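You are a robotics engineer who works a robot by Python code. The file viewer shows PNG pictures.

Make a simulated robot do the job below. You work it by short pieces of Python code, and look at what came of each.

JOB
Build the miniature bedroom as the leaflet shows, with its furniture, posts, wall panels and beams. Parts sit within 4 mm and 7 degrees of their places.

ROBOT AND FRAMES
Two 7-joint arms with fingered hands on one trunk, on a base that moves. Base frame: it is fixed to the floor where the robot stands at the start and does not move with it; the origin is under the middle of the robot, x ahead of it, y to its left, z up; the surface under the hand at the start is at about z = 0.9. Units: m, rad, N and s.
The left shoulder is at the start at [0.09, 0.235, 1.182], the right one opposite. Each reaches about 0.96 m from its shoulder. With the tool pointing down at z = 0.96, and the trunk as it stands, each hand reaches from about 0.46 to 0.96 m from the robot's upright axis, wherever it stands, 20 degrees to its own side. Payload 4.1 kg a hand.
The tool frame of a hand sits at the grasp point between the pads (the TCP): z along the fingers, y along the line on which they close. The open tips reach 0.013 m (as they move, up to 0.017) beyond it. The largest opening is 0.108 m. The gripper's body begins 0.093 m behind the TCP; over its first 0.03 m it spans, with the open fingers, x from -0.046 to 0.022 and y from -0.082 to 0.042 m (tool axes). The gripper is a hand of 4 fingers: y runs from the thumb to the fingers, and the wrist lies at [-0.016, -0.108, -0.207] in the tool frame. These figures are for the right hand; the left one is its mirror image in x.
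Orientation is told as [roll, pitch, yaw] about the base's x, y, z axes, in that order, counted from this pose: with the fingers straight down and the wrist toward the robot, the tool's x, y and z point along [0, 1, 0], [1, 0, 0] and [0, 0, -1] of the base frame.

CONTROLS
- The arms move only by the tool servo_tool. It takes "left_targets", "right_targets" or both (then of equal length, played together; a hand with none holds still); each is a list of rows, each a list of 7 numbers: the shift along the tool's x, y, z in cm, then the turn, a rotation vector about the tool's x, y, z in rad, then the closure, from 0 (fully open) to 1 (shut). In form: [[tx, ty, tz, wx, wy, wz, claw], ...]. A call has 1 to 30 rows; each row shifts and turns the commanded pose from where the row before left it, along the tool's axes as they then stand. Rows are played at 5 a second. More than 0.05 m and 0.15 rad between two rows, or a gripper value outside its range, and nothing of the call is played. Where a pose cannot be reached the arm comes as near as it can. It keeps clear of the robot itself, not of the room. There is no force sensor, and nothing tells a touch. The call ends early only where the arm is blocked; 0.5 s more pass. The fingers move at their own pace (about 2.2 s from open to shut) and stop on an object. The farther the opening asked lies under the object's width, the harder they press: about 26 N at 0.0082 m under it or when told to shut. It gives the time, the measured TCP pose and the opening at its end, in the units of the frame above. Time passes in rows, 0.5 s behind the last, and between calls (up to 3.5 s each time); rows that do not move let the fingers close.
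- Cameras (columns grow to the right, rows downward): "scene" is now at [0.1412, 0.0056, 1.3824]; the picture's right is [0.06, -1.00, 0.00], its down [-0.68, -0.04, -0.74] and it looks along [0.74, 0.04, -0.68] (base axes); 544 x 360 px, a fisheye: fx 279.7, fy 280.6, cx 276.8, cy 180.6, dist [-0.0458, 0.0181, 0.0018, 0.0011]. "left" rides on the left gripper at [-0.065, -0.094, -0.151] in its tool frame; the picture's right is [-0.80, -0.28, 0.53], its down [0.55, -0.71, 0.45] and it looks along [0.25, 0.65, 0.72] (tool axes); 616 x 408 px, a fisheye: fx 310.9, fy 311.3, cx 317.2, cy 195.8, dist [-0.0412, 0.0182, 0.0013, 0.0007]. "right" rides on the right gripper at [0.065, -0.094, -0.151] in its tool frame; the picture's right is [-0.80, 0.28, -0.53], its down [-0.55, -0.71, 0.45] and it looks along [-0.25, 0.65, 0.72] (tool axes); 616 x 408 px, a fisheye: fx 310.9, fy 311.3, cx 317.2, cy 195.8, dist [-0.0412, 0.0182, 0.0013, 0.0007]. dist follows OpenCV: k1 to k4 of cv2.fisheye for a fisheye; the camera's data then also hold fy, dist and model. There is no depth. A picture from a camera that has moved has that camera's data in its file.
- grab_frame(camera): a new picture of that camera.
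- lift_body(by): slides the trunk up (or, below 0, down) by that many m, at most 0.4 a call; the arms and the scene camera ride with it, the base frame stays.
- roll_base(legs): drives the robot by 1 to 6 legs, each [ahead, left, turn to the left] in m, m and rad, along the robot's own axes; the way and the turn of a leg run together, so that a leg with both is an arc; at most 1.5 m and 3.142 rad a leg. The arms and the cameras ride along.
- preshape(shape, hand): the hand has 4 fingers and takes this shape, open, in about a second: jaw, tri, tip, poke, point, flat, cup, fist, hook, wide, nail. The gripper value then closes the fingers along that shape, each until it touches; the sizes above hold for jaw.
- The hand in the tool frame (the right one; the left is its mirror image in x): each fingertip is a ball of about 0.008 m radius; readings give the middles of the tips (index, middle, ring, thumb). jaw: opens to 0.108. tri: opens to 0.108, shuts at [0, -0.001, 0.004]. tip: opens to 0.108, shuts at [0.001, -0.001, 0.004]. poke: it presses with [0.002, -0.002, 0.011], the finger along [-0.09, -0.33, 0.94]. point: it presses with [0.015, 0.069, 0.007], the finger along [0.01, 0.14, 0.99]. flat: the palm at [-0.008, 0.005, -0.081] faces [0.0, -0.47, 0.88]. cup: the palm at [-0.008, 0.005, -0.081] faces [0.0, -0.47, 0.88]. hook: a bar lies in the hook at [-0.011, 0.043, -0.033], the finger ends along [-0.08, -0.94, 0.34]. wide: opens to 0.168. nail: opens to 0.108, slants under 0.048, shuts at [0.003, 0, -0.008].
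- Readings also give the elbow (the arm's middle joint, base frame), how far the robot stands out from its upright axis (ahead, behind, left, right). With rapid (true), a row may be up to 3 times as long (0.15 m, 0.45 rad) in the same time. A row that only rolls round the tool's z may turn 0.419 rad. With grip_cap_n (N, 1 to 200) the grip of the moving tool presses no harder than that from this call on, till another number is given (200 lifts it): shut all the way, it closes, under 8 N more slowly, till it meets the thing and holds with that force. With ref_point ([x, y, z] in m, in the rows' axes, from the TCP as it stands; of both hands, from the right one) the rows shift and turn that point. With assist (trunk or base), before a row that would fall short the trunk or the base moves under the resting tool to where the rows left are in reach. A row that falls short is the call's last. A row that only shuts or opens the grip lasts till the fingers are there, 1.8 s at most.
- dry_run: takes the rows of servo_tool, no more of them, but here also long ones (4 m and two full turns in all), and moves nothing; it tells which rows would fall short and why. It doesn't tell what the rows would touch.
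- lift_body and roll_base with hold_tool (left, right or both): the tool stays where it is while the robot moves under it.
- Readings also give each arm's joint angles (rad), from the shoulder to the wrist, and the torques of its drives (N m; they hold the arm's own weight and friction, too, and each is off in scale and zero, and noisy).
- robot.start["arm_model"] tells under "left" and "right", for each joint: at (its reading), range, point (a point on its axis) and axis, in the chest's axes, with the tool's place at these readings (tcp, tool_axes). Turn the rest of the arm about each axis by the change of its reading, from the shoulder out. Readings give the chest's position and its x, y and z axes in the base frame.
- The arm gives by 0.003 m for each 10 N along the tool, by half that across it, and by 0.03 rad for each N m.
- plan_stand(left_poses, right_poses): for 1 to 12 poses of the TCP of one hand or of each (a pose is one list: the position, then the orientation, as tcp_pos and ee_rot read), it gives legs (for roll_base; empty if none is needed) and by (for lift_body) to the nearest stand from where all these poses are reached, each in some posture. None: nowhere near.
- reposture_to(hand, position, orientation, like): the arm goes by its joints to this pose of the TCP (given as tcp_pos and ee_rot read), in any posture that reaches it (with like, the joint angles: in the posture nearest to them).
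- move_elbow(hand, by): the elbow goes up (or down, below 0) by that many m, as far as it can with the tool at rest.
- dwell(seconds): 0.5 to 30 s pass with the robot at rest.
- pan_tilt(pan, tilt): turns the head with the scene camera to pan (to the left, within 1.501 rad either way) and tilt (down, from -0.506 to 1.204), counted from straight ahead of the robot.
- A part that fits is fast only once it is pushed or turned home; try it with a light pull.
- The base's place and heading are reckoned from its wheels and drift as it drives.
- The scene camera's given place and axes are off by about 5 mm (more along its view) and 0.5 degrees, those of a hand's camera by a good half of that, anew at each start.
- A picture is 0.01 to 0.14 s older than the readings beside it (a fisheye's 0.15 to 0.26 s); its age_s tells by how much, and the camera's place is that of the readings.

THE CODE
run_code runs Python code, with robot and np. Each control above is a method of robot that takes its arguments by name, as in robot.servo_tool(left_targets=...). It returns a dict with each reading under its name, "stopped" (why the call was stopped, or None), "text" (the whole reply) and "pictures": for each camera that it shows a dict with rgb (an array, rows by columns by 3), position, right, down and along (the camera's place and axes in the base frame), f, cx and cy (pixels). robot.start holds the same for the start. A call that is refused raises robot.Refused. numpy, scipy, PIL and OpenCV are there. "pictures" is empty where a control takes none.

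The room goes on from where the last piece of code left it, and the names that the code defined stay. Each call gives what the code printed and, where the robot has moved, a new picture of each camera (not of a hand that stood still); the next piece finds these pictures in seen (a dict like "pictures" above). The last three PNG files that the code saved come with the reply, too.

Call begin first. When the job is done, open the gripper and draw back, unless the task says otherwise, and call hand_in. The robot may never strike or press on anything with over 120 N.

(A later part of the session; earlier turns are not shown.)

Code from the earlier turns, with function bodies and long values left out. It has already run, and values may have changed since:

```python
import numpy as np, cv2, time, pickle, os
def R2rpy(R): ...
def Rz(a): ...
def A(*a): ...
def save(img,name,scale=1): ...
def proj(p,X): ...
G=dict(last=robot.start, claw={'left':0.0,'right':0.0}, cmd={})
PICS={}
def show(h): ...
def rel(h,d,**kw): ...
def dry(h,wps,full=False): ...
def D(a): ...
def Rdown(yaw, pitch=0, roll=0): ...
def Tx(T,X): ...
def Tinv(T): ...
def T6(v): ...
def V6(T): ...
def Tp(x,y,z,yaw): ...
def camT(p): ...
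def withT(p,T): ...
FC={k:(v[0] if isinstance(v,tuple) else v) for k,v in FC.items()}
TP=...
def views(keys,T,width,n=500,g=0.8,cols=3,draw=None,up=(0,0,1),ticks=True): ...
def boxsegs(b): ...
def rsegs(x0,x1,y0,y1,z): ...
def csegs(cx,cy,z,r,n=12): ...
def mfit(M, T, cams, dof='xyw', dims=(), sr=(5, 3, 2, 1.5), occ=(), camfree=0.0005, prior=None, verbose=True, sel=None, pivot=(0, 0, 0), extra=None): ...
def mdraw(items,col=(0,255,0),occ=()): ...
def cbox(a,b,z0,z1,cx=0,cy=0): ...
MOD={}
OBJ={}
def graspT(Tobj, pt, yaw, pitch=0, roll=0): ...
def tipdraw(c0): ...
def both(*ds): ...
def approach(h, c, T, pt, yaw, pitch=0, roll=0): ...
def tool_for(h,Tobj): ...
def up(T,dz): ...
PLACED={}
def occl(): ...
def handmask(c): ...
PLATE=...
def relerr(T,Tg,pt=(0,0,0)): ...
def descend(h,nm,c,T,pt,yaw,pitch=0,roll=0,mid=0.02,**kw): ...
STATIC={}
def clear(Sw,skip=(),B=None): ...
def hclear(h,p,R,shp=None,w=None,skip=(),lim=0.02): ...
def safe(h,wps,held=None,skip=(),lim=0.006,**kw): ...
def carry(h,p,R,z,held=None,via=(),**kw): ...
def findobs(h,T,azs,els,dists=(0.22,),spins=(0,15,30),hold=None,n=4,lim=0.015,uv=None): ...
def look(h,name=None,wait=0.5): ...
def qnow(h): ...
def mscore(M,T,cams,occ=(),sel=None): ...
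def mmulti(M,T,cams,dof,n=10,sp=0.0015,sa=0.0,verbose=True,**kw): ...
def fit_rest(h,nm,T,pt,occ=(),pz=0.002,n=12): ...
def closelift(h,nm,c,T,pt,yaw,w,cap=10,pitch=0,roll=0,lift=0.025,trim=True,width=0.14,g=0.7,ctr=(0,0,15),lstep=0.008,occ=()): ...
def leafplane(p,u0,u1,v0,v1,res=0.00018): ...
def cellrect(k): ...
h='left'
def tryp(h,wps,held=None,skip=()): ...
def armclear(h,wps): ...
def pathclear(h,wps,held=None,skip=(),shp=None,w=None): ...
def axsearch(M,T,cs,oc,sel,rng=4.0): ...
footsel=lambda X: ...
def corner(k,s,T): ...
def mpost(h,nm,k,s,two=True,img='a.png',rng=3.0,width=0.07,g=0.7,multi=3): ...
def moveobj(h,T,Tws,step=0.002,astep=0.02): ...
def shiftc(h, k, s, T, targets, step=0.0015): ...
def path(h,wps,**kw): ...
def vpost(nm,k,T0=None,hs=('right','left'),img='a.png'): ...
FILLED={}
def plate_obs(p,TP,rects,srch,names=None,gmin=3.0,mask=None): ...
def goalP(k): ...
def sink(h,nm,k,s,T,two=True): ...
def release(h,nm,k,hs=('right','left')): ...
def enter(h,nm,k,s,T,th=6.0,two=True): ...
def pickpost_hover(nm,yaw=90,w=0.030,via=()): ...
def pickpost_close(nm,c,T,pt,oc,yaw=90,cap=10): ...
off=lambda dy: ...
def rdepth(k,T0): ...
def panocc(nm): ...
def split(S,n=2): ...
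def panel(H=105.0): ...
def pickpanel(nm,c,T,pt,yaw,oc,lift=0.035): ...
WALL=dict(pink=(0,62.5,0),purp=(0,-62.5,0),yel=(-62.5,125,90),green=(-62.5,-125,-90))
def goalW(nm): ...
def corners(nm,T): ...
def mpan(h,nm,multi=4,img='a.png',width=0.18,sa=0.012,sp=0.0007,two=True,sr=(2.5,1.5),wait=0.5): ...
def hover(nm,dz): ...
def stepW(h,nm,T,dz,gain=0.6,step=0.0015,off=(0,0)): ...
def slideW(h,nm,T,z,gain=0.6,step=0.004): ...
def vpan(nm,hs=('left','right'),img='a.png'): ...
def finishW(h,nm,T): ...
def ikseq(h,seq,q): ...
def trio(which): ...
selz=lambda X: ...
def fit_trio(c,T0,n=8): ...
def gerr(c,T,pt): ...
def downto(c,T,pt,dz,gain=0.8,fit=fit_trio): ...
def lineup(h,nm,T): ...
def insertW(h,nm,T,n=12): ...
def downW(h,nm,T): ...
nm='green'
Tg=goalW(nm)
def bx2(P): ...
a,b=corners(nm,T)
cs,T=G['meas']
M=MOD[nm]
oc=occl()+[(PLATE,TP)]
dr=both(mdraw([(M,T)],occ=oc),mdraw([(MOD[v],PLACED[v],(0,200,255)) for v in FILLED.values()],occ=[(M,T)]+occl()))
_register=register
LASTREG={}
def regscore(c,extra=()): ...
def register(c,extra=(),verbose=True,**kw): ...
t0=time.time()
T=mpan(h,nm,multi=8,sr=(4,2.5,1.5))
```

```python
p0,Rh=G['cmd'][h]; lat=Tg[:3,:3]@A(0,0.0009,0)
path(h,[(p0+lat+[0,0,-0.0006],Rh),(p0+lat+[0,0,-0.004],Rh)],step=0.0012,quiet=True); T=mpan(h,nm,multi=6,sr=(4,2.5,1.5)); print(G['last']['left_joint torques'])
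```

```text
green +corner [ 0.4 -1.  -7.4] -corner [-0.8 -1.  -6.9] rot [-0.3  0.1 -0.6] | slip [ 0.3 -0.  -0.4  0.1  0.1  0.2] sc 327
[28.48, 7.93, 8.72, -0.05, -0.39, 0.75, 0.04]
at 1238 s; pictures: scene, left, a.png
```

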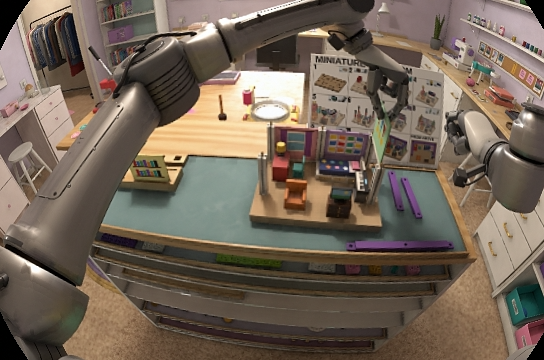

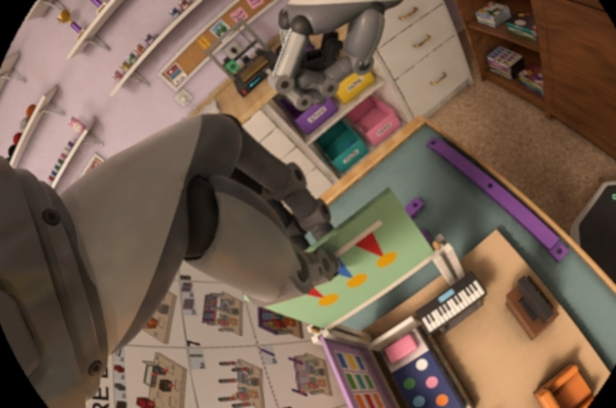

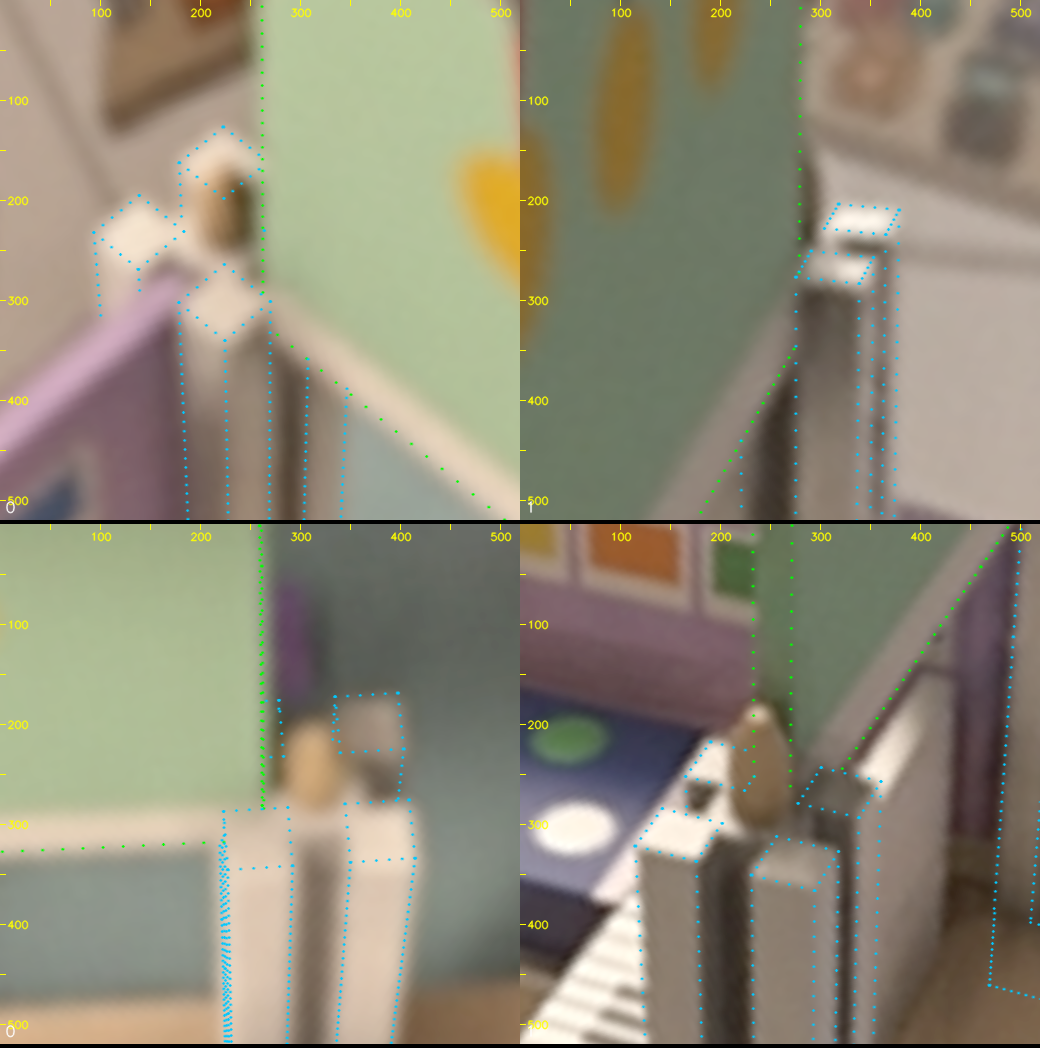

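```python
p0,Rh=G['cmd'][h]; path(h,[(p0+[0,0,-0.003],Rz(D(0.6))@Rh)],step=0.0015,quiet=True); T=mpan(h,nm,multi=3,img=None)
def vpan(nm,hs=('left','right'),img='a.png'):
    M=MOD[nm]; PLACED.pop(nm,None); Tg=goalW(nm); T=up(Tg,0.0003)
    cs=[register(look(o,wait=0.5 if i==0 else 0),extra=[(M,T)],verbose=False) for i,o in enumerate(hs)]
    oc=occl()+[(PLATE,TP)]; kw=dict(camfree=0.0005,prior=[0.001]*2+[0.002]+[0.008]*3,occ=oc,pivot=(0,0,50))
    T1=mmulti(M,T,cs,'xyzuvw',n=4,sp=0.0007,sr=(2.5,1.5),verbose=False,**kw); print(nm,'free fit',np.round(relerr(T1,Tg),2))
    T=mfit(M,T,cs,'xyw',sr=(2.5,1.5),verbose=False,**kw); print(nm,'seated fit',np.round(relerr(T,Tg),2)); PLACED[nm]=T
    if img: save(views(cs,Tx(T,A(0,0,0.06)),0.17,n=700,cols=2,g=0.7,draw=mdraw([(M,T)],occ=oc)),img)
    return T
T,ok=downW(h,nm,T)
if ok: T=finishW(h,nm,T)
```

```text
green +corner [  0.3  -1.4 -10.5] -corner [-0.1 -1.4 -9.8] rot [-0.3  0.1 -0.2] | slip [ 0.  -0.1  0.1 -0.   0.1 -0.1] sc 317
{} green +corner [  0.2  -1.3 -17.3] -corner [ -0.2  -1.3 -16.5] rot [-0.4 -0.  -0.2] | slip [-0.3  0.   0.1 -0.  -0.2 -0. ] sc 296
   grip [-0.  -0.7 88.1 -0.4 -0.  -0.2] [28.71, 7.64, 8.65, -0.03]
{} green +corner [ -0.5  -0.6 -37.7] -corner [ -0.5  -0.6 -37.6] rot [-0.1 -0.1  0. ] | slip [ 0.2 -0.  -0.2  0.3 -0.1  0.2] sc 217
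   grip [-0.6 -0.5 67.4 -0.1 -0.1  0. ] [29.07, 7.76, 8.68, 0.38]
{} green +corner [ -0.1  -0.1 -60. ] -corner [  0.3  -0.1 -60.1] rot [ 0.  -0.1  0.2] | slip [-0.4  0.   0.1 -0.1  0.   0.3] sc 210
   grip [-0.1 -0.1 45.   0.  -0.1  0.2] [28.28, 6.75, 9.15, 0.47]
{} green +corner [ -0.4  -2.8 -87.6] -corner [  0.3  -2.7 -84.5] rot [-1.6 -0.1  0.4] | slip [-0.2  0.2 -1.  -1.7 -0.1  0.1] sc 197
   grip [-0.2 -0.3 18.9 -1.6 -0.1  0.4] [28.64, 7.14, 9.14, 0.44]
{} green +corner [   0.    -2.3 -101.9] -corner [  0.3  -2.3 -99.4] rot [-1.2  0.   0.2] | slip [-0.  -0.1  0.6  0.3  0.  -0.2] sc 153
   grip [ 0.2 -0.3  4.3 -1.2  0.   0.2] [28.43, 7.29, 9.21, 0.57]
left pos [ 0.6436 -0.1969  1.0288] rpy(deg) [ -0.6  -4.5 -99.8] w 0.0041 | err mm [-0.5  1.8  0.4] deg [ 0.2  0.1 -0.3]
green +corner [   0.2   -2.7 -105.4] -corner [   0.6   -2.7 -104.2] rot [-0.6  0.   0.2] | slip [ 0.  -1.   0.3  0.8 -0.1  0. ] sc 138
[28.14, 6.91, 8.79, 0.45, -0.48, 0.75, 0.04]
green free fit [ 0.37 -1.83  0.09 -0.21 -0.05  0.12]
green seated fit [ 0.3  -1.49  0.3   0.   -0.    0.11]
at 1257 s; pictures: scene, left, a.png
```

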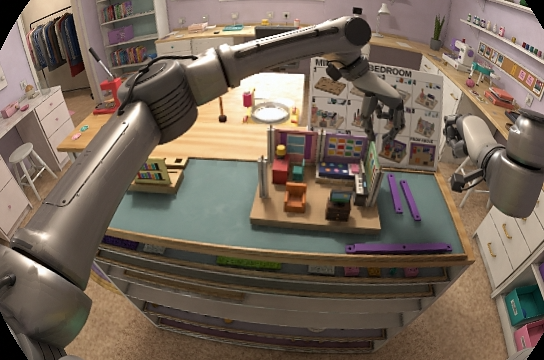

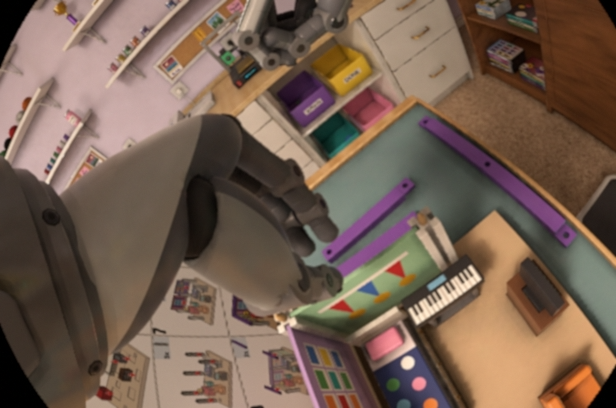

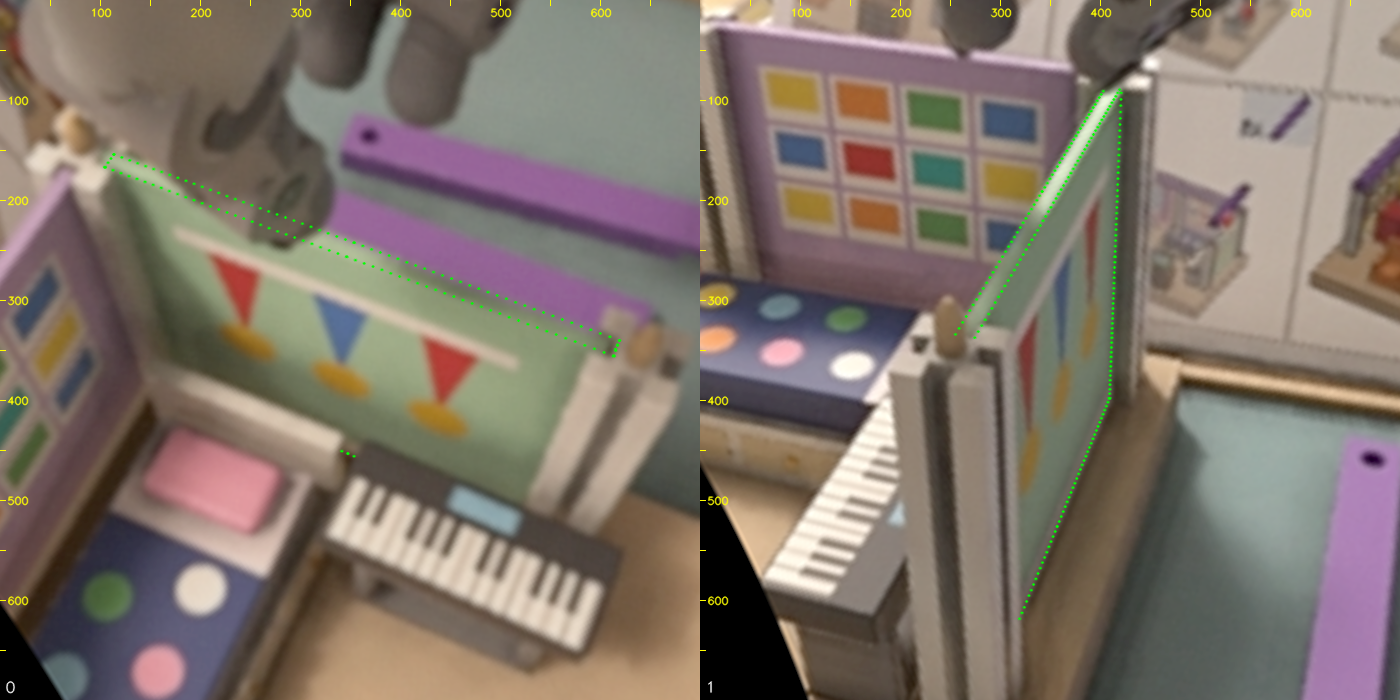

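```python
nm='yel'; WALL['yel']=(-62.5,125,-90); Tg=goalW(nm); pt=(0.5,-0.7,92)
def bx2(P): return [cbox(3.8,114.4,0,103.8,0,0)]
def sg2(P): return split(boxsegs(cbox(3.8,114.4,0,103.8,0,0)))
TR=dict(P={},boxes=bx2,segs=sg2)
def fit_trio(c,T0,n=8):
    kw=dict(camfree=0,prior=[0.003,0.003,0.0008]+[.01]*3,sel=selz); T0=T0.copy(); T0[2,3]=0.9105
    return mmulti(TR,T0,[c],'xyzw',n=n,sp=0.0015,**kw)
p,R=graspT(OBJ[nm],pt,0)
carry(h,p+[0,0,0.03],R,1.12,via=[(A(0.62,0.0,1.13),Rdown(-60)),(A(0.62,0.2,1.12),Rdown(-20))])
c=look(h); c['mask']=handmask(c); T=fit_trio(c,OBJ[nm],10); print(np.round(gerr(c,T,pt),1),G['last']['left_gripper_width'])
save(views([c],Tx(T,A(0,0,0.08)),0.16,n=800,cols=1,g=0.8,draw=both(mdraw([(TR,T)]),tipdraw(c))),'a.png')
```

```text
left clear {'yel': 14.7}
left pos [0.6214 0.3553 1.0357] rpy(deg) [ 0.2  0.4 -1.3] w 0.0139 | err mm [0.3 0.5 0.3] deg [ 0.2  0.4 -0.3]
multi [122, 122, 121, 121, 121, 121, 120, 80, 46, 44] [620.6 357.6 910.5] [ 0.  -0.  -0.2]
[-0.1 -0.1 28.4] 0.0139
at 1266 s; pictures: scene, left, a.png
```

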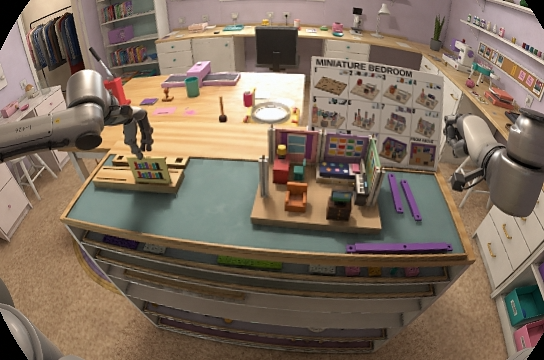

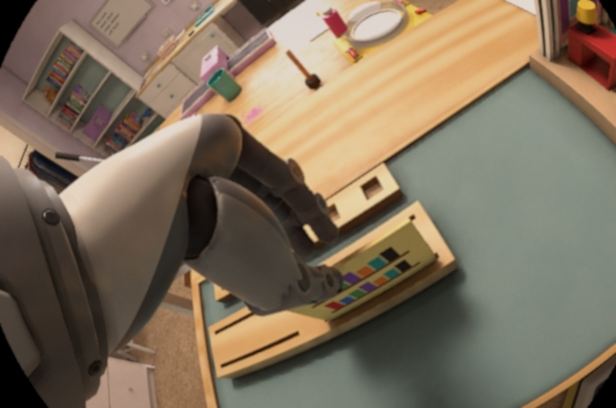

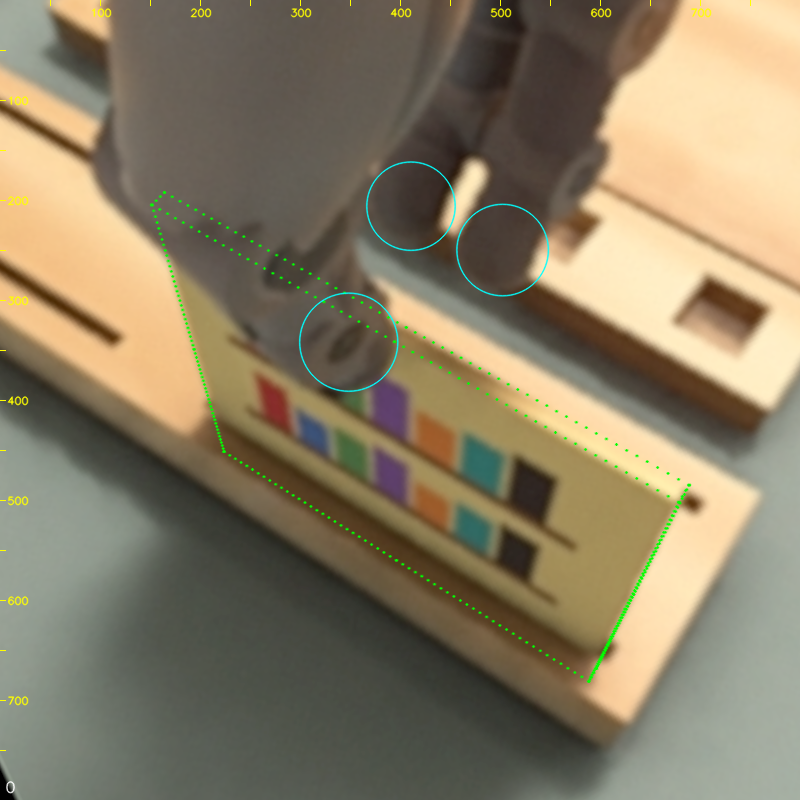

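```python
T=T@Tp(0,0,0,D(-1.0))
c,T=downto(c,T,pt,0.018); c,T=downto(c,T@Tp(0,0,0,D(-0.8)),pt,0.0,gain=0.6)
oc=panocc(nm)
closelift(h,nm,c,T,pt,0,0.004,cap=14,lift=0.035,trim=False,width=0.15,ctr=(0,-10,65),g=0.8,occ=oc,lstep=0.006)
hold=tool_for(h,Tg); print(np.degrees(R2rpy(hold[1])),hclear(h,*hold,skip=(nm,)))
obs=findobs('right',Tx(Tg,A(0,0,0.11)),(12,18,25),(20,28),(0.26,0.23),spins=(15,0,30),hold=hold,n=14,lim=0.018)
```

```text
multi [113, 113, 113, 113] [620.  357.2 911.4] [ 0.  -0.  -0.4]
fit [620.1 357.2 911.1] [ 0.  -0.  -0.3] sd {'x': 0.25, 'y': 0.06, 'z': 0.55, 'w': 0.18} {} n/med [(140, 0.14)]
  grasp point in tool [-1.  -1.1 17.3]
multi [104, 104, 103, 75] [619.8 356.  913.2] [ 0.  -0.  -0.8]
fit [619.8 356.  913.2] [ 0.  -0.  -0.8] sd {'x': 0.32, 'y': 0.07, 'z': 0.65, 'w': 0.22} {} n/med [(126, 0.2)]
  grasp point in tool [-0.1 -0.9 -0.3]
  width 0.0
multi [107, 106, 106, 106, 106, 106, 106, 91] [619.7 356.3 913.1] [ 0.1  0.5 -0.1]
  tips in obj [[6.7, -9.8, 92.1], [7.7, 8.9, 91.0], [-3.1, 26.5, 166.5], [-6.4, -1.4, 91.5]]
multi [178, 178, 151, 140, 135, 135] [616.5 354.8 949. ] [-0.5  2.2 -0.7]
  slip [-3.5 -1.3  1.6 -0.5  1.7 -0.6] width 0.0
[  0.6668  -2.4605 -94.8947] {'lamp': 10.6}
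(12, 20, 0.26, 15) cl 92 hh 88 tcp [ 0.586 -0.085  1.101] rpy [ -4. -47.  -4.] wrist [ 0.36  -0.073  1.163] cam [0.42  0.    1.132] zmin 1.066
(12, 28, 0.26, 15) cl 105 hh 82 tcp [ 0.595 -0.083  1.114] rpy [ -6. -40.  -2.] wrist [ 0.38  -0.069  1.206] cam [0.434 0.003 1.165] zmin 1.084
(18, 20, 0.26, 15) cl 85 hh 88 tcp [ 0.601 -0.092  1.101] rpy [ -4. -47.   2.] wrist [ 0.375 -0.104  1.163] cam [ 0.426 -0.024  1.132] zmin 1.066
(18, 28, 0.26, 15) cl 100 hh 82 tcp [ 0.609 -0.089  1.114] rpy [ -6. -40.   4.] wrist [ 0.394 -0.098  1.206] cam [ 0.44  -0.02   1.165] zmin 1.084
(25, 20, 0.26, 15) cl 82 hh 88 tcp [ 0.618 -0.098  1.101] rpy [ -4. -47.   9.] wrist [ 0.396 -0.137  1.163] cam [ 0.437 -0.052  1.132] zmin 1.066
(25, 28, 0.26, 15) cl 101 hh 83 tcp [ 0.627 -0.094  1.114] rpy [ -6. -40.  11.] wrist [ 0.414 -0.129  1.206] cam [ 0.451 -0.046  1.165] zmin 1.084
(12, 20, 0.23, 15) cl 88 hh 69 tcp [ 0.613 -0.079  1.091] rpy [ -4. -47.  -4.] wrist [ 0.388 -0.067  1.152] cam [0.447 0.006 1.121] zmin 1.055
(12, 28, 0.23, 15) cl 101 hh 65 tcp [ 0.621 -0.078  1.1  ] rpy [ -6. -40.  -2.] wrist [ 0.406 -0.064  1.191] cam [0.46  0.009 1.151] zmin 1.070
(18, 20, 0.23, 15) cl 89 hh 70 tcp [ 0.627 -0.083  1.091] rpy [ -4. -47.   2.] wrist [ 0.402 -0.095  1.152] cam [ 0.453 -0.016  1.121] zmin 1.055
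(18, 28, 0.23, 15) cl 97 hh 66 tcp [ 0.634 -0.081  1.1  ] rpy [ -6. -40.   4.] wrist [ 0.419 -0.089  1.191] cam [ 0.466 -0.012  1.151] zmin 1.070
(25, 20, 0.23, 15) cl 87 hh 71 tcp [ 0.644 -0.086  1.091] rpy [ -4. -47.   9.] wrist [ 0.422 -0.125  1.152] cam [ 0.463 -0.04   1.121] zmin 1.055
(25, 28, 0.23, 15) cl 87 hh 67 tcp [ 0.651 -0.083  1.1  ] rpy [ -6. -40.  11.] wrist [ 0.438 -0.118  1.191] cam [ 0.475 -0.035  1.151] zmin 1.070
at 1274 s; pictures: scene, left, b.png
```

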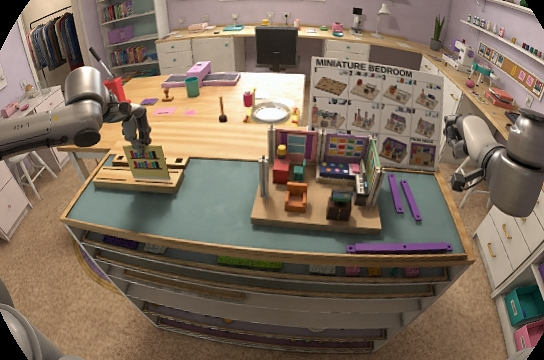

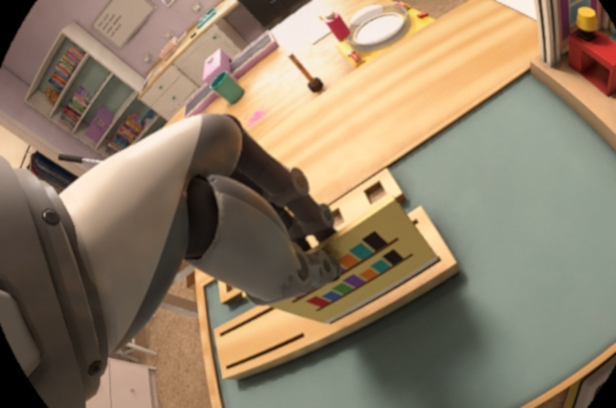

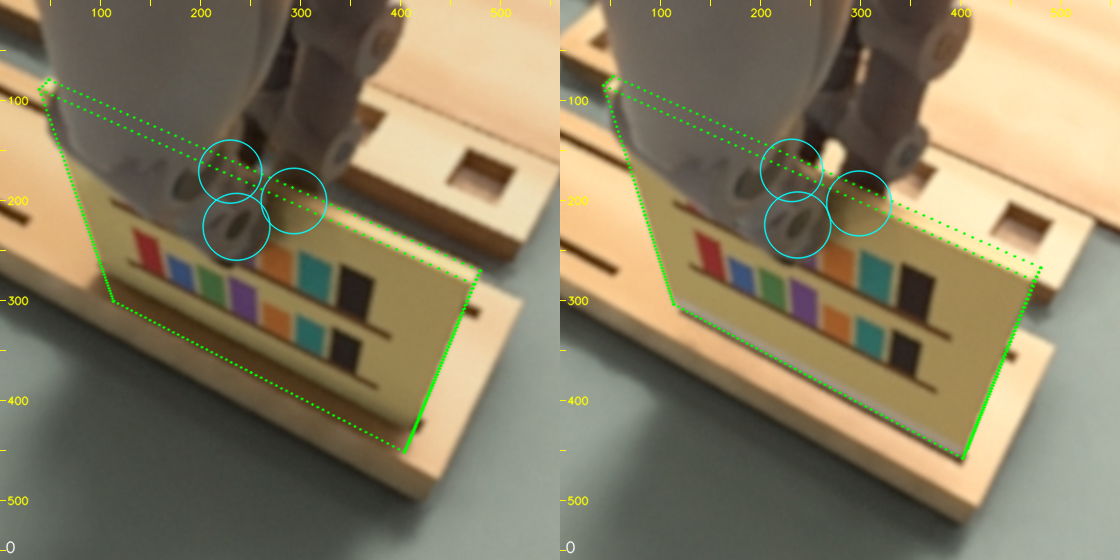

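```python
po,Ro=obs[3]
safe('right',[(A(0.60,-0.25,1.125),Ro),(po,Ro)],lim=0.02,step=0.025,astep=0.1); print(qnow('right'),G['last']['right_elbow'])
p0,Ra=G['cmd'][h]
p,R=tool_for(h,hover(nm,30))
w=[(A(p0[0],p0[1],1.15),None,0.015),(A(0.64,0.22,1.18),Rdown(-60)),(p+[0,0.03,0.018],R),(p+[0,0,0.012],R),(p,R,0.008)]
tryp(h,w+[tool_for(h,Tg)],nm)
safe(h,w,held=nm,step=0.02,astep=0.08)
print(qnow(h),G['last']['left_elbow']); LASTREG.clear()
T=mpan(h,nm,multi=16,sp=0.0015,sa=0.025,sr=(4,2.5,1.5)); print(G['last']['left_fingertips'],G['last']['left_gripper_width'])
print(dry(h,[tool_for(h,hover(nm,10)),tool_for(h,Tg)]))
```

```text
right clear {}
right pos [ 0.6078 -0.0918  1.1147] rpy(deg) [ -5.6 -39.5   3.4] w 0.0002 | err mm [-1.4 -2.4  0.4] deg [ 0.6  0.  -0.2]
[ 1.817  0.965 -1.468  2.306 -2.604  1.623 -1.384] [0.4018, -0.4094, 1.3384]
{'held-p0': -3.8, 'held-p1': -3.7, 'held-plate': 0.0, 'held-pink': 5.5, 'lamp': 10.6} 11 every row is in reach
left clear {'held-p0': 17.2, 'held-p1': 17.2}
left pos [0.6594 0.0511 1.1617] rpy(deg) [  0.8  -2.5 -95.2] w 0.0000 | err mm [1.1 1.3 0.2] deg [-0.  -0.1 -0.3]
[ 1.669  0.862 -1.108  1.47   2.194 -1.281 -0.661] [0.4275, 0.389, 1.2953]
yel +corner [-2.8  1.4 30.7] -corner [-4.6  1.4 27.7] rot [ 1.5  1.9 -0.9] | slip [-0.1  0.5 -0.8  1.2  1.9 -0.3] sc 299
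[[-0.0096, 0.0048, 0.0035], [0.0098, 0.0068, 0.0046], [0.0273, -0.0034, -0.071], [-0.0007, -0.0084, 0.0032]] 0.0
every row is in reach
left fingertips at the last pose, as now bent (base frame): [[0.649, 0.046, 1.024], [0.668, 0.045, 1.023], [0.687, 0.059, 1.097], [0.658, 0.061, 1.023]]
at 1285 s; pictures: scene, right, left, a.png
```

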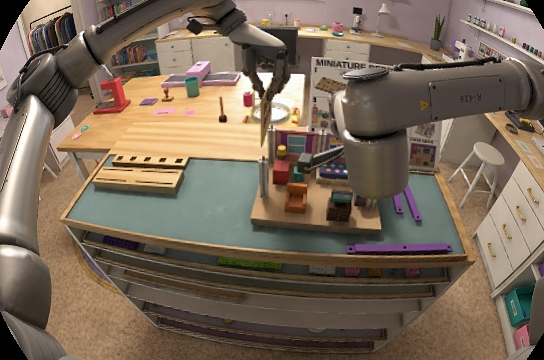

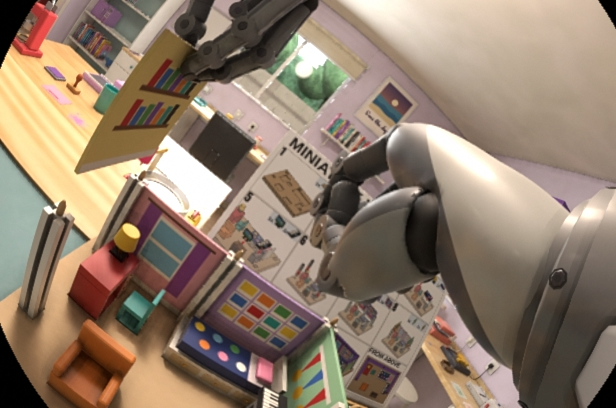

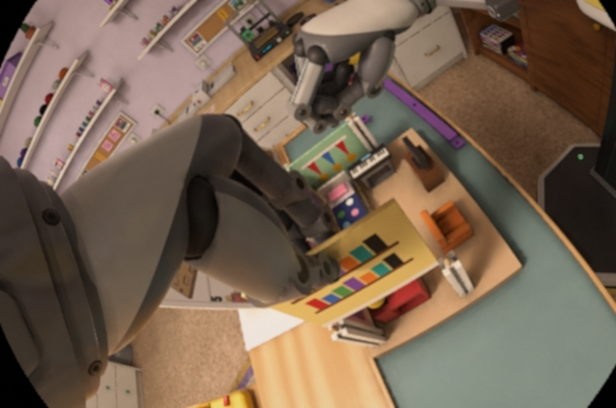

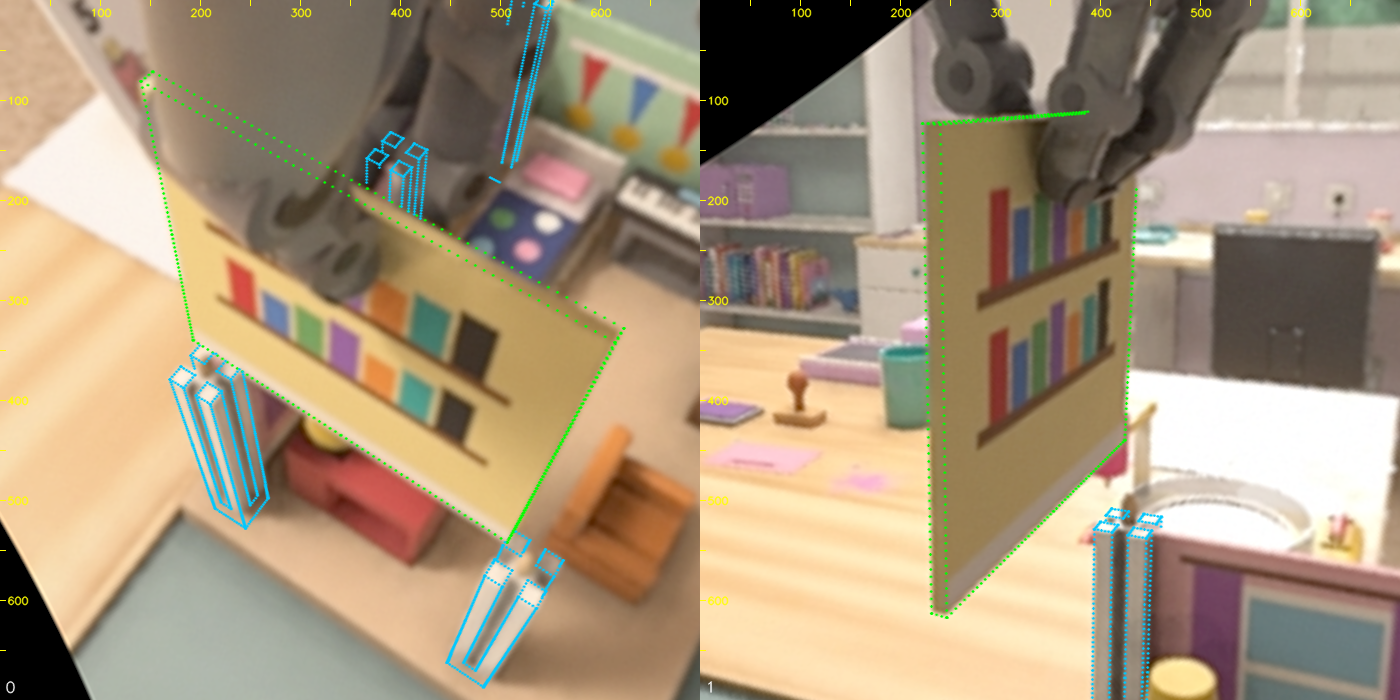

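```python
import inspect
T=mpan(h,nm,multi=6,sp=0.0007,sa=0.02,sr=(4,2.5,1.5),img=None)
T,ok=insertW(h,nm,T); print(ok)
```

```text
yel +corner [-2.6 -0.8 29.4] -corner [-2.6 -0.8 29.1] rot [0.2 1.4 0. ] | slip [ 0.6 -0.   0.4 -1.3 -0.4  0.9] sc 308
yel +corner [-1.3 -0.6 25.1] -corner [-1.  -0.6 25.7] rot [-0.3  0.6  0.1] | slip [-0.   0.1 -0.2 -0.1  0.2  0.1] sc 309
yel +corner [-2.9  1.3  3. ] -corner [2.3 1.5 2.2] rot [0.4 0.9 2.6] | slip [-0.2  0.1 -0.1  0.8  0.3  2.5] sc 337
yel +corner [-1.7 -0.5  3.6] -corner [-1.4 -0.5  3.6] rot [ 0.  -0.1  0.1] | slip [-0.1  0.1 -0.   0.   0.1  0. ] sc 321
yel +corner [ 0.4 -1.1  1.3] -corner [-3.3 -1.   2.3] rot [-0.5  0.4 -1.8] | slip [-0.3 -0.4  0.2 -0.4  0.5 -2. ] sc 330
yel +corner [-0.2  1.3  4.1] -corner [0.1 1.3 3. ] rot [ 0.6 -0.5  0.1] | slip [-0.   0.1 -0.1  0.2 -0.3  0.2] sc 317
yel +corner [-0.2  0.   3.7] -corner [0.1 0.  2.5] rot [ 0.6 -0.4  0.2] | slip [-0.1 -0.  -0.1  0.   0.1  0. ] sc 325
yel +corner [ 0.6  0.2 -2.6] -corner [ 0.9  0.2 -4. ] rot [ 0.7 -0.8  0.1] | slip [ 0.  -0.  -0.   0.  -0.3 -0. ] sc 314
in the grooves
True
at 1299 s; pictures: scene, left, a.png
```

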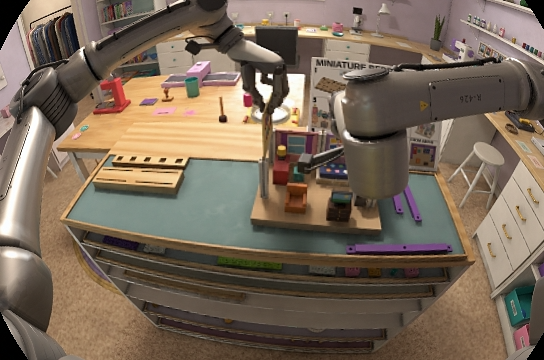

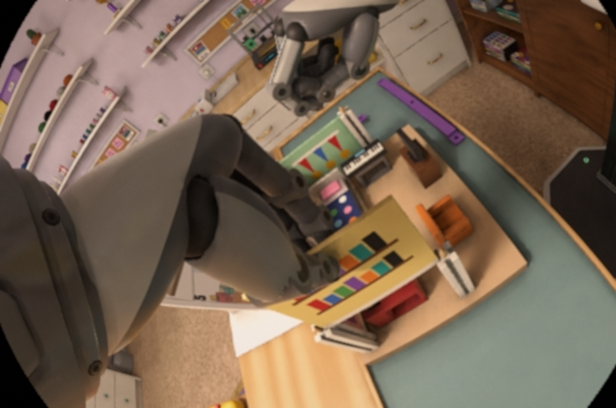

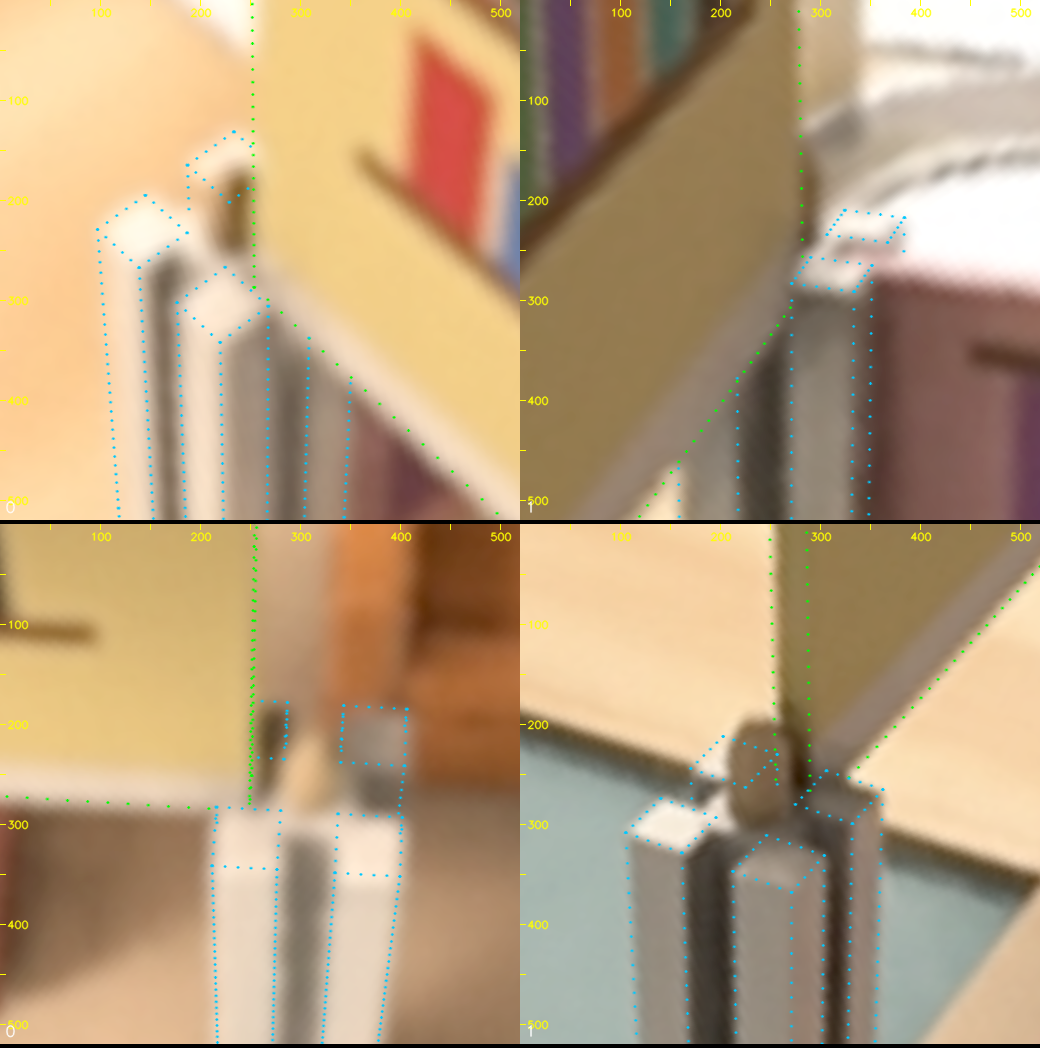

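```python
T,ok=downW(h,nm,T); print(ok)
```

```text
{} yel +corner [  0.4   0.8 -16.9] -corner [  1.    0.8 -18.2] rot [ 0.6 -0.2  0.3] | slip [-0.   0.   0.   0.   0.6  0.1] sc 288
   grip [ 0.4 -0.2 87.4  0.6 -0.2  0.3] [26.88, 5.51, 9.83, -0.93]
{} yel +corner [  0.7   1.4 -36.2] -corner [  1.    1.4 -37.1] rot [ 0.5 -0.   0.2] | slip [-0.2 -0.1 -0.  -0.2  0.1 -0.1] sc 254
   grip [ 0.8  0.7 68.4  0.5 -0.   0.2] [27.39, 5.97, 10.13, -0.56]
{} yel +corner [  0.    1.3 -58.9] -corner [  0.2   1.3 -59.9] rot [ 0.5 -0.3  0.1] | slip [ 0.4  0.2 -0.3  0.1 -0.3 -0.1] sc 221
   grip [-0.4  0.5 45.6  0.5 -0.3  0.1] [27.88, 5.77, 9.93, -0.67]
{} yel +corner [  1.    1.3 -86.7] -corner [  0.1   1.3 -86.3] rot [-0.2 -0.1 -0.5] | slip [ 0.1  0.3 -0.3 -0.7  0.2 -0.6] sc 185
   grip [ 0.4  1.6 18.5 -0.2 -0.1 -0.5] [27.68, 6.47, 10.04, -0.46]
{'lamp': 15.2} yel +corner [   1.2    0.9 -101. ] -corner [  -0.3    0.9 -100.6] rot [-0.2  0.  -0.7] | slip [ 0.1  0.2 -0.2  0.   0.  -0.3] sc 150
   grip [ 0.5  1.2  4.2 -0.2  0.  -0.7] [27.93, 6.58, 10.22, -0.18]
True
at 1309 s; pictures: scene, left, a.png
```

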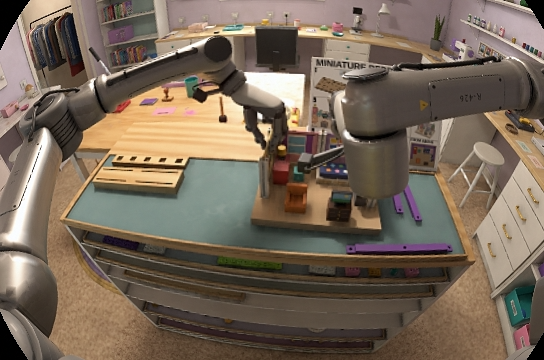

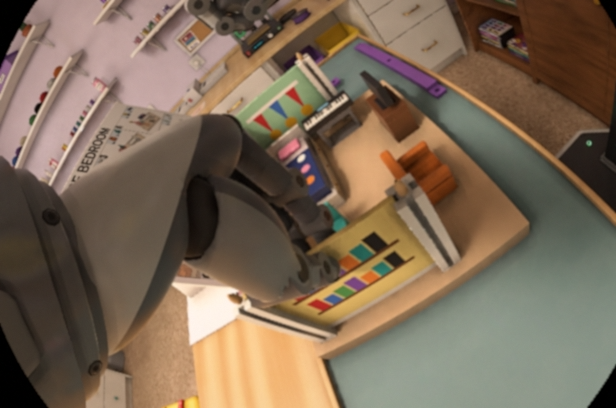

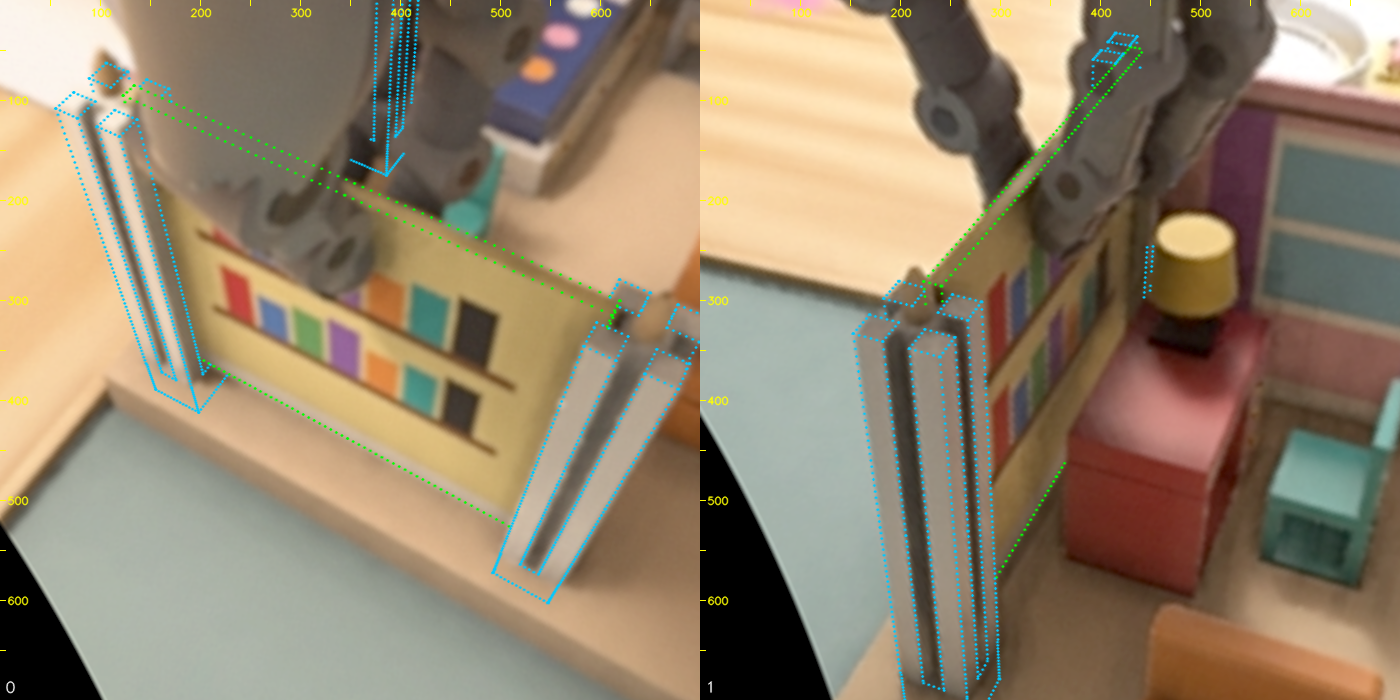

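```python
T=finishW(h,nm,T)
```

```text
left pos [0.6591 0.05   1.0292] rpy(deg) [  0.6  -5.4 -95.9] w 0.0000 | err mm [1.5 0.8 2.7] deg [-0.2  0.1 -0.2]
yel +corner [   0.6    1.7 -103.6] -corner [   0.5    1.7 -104.8] rot [ 0.6 -0.  -0. ] | slip [ 0.2  0.1  0.4  0.8 -0.1  0.7] sc 120
[26.31, 5.73, 9.17, -0.39, -0.47, 0.57, 0.03]
yel free fit [ 0.32 -2.86  0.31  0.19 -0.06 -0.23]
yel seated fit [ 0.29  0.52  0.3  -0.    0.   -0.33]
at 1315 s; pictures: scene, left, a.png
```

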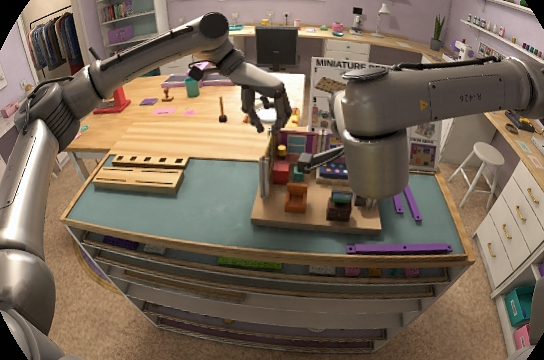

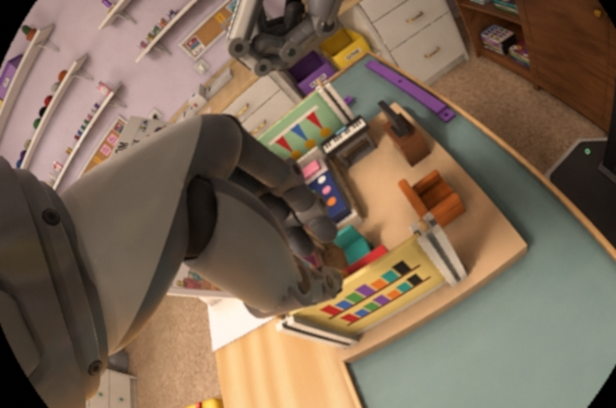

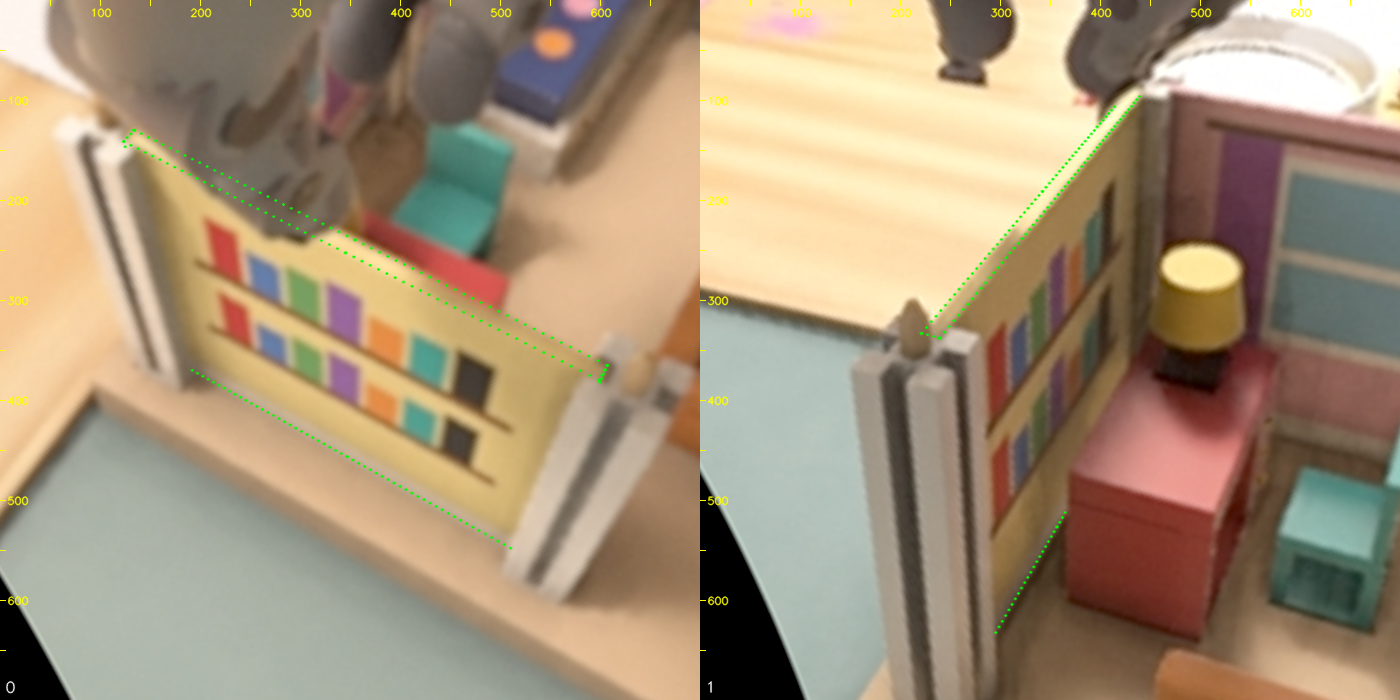

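```python
rel('left',[0,0,0.07],step=0.015)
print(list(PLACED.keys()), list(OBJ.keys()), list(STATIC.keys()), list(PICS.keys()), list(FC.keys()))
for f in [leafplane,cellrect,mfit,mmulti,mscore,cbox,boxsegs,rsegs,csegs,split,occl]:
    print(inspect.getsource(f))
```

```text
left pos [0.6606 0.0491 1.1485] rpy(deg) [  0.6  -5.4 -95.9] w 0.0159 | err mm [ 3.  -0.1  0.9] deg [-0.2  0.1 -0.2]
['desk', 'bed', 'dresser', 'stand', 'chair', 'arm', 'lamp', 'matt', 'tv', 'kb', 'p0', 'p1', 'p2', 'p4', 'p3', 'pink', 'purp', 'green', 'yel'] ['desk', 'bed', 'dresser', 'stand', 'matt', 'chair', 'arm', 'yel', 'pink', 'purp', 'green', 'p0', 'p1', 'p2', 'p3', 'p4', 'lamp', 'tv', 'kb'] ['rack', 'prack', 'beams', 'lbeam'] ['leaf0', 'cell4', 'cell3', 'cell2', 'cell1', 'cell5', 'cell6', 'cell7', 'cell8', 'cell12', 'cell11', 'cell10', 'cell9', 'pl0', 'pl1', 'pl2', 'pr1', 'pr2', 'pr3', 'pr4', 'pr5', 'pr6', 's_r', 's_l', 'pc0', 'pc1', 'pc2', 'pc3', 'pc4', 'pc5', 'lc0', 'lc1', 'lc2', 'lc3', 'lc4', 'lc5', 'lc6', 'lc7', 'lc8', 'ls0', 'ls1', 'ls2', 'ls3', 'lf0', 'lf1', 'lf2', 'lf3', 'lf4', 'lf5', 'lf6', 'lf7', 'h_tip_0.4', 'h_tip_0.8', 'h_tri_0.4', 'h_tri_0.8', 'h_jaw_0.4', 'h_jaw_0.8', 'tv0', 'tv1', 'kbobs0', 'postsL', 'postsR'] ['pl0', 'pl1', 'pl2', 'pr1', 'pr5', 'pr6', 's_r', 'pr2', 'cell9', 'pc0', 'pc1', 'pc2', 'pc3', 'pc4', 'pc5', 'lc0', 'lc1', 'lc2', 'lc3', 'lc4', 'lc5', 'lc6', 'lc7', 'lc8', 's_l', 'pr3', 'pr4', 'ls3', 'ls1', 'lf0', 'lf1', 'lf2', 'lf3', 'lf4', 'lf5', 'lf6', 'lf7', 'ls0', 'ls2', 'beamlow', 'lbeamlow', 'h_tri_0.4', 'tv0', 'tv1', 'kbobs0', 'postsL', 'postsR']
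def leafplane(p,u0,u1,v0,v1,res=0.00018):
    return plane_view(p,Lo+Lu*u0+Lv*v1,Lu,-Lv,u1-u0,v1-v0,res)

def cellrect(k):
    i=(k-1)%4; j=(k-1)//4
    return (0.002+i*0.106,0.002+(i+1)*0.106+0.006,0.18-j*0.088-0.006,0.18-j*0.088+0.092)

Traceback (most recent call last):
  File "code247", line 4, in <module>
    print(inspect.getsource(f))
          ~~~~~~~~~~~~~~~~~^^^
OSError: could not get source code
at 1317 s; pictures: scene, left
```

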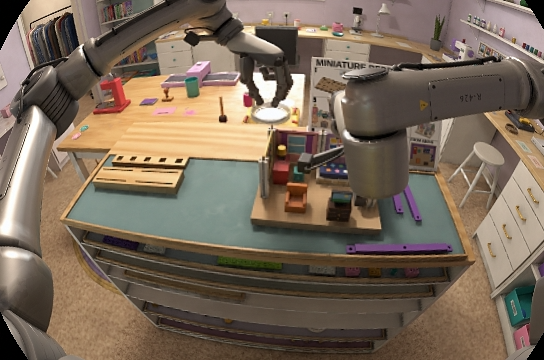

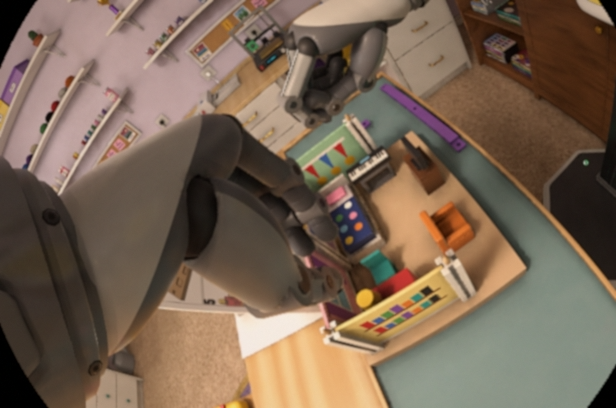

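```python
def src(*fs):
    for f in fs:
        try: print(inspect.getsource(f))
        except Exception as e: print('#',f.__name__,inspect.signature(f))
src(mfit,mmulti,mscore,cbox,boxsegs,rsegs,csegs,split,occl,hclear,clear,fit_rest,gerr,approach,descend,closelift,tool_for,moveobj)
```

```text
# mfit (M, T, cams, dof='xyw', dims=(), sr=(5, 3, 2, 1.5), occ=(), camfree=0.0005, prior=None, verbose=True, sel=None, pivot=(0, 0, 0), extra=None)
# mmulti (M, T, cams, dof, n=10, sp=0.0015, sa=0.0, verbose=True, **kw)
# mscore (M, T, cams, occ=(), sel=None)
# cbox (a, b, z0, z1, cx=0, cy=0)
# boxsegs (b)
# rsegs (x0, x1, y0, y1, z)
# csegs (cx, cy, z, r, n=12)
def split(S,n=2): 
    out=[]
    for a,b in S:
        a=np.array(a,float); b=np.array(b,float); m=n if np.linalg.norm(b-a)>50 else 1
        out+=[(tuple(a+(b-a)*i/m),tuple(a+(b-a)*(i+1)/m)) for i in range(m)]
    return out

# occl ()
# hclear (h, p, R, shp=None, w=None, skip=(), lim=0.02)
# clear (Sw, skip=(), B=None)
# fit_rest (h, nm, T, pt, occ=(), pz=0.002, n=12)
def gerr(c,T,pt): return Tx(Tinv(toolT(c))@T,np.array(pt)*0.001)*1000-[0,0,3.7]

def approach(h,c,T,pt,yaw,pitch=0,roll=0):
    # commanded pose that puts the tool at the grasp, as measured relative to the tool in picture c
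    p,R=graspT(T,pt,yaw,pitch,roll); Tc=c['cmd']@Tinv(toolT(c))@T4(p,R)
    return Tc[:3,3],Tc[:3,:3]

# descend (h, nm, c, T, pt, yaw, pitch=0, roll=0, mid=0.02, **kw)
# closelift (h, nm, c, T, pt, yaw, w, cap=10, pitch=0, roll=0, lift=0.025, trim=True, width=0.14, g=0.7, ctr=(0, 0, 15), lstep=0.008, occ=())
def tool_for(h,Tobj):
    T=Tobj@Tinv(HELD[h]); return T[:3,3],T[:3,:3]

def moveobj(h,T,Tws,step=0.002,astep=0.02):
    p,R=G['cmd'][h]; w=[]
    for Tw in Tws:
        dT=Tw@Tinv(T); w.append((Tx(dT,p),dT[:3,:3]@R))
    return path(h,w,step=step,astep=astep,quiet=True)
at 1317 s; pictures: none, as the robot has not moved
```

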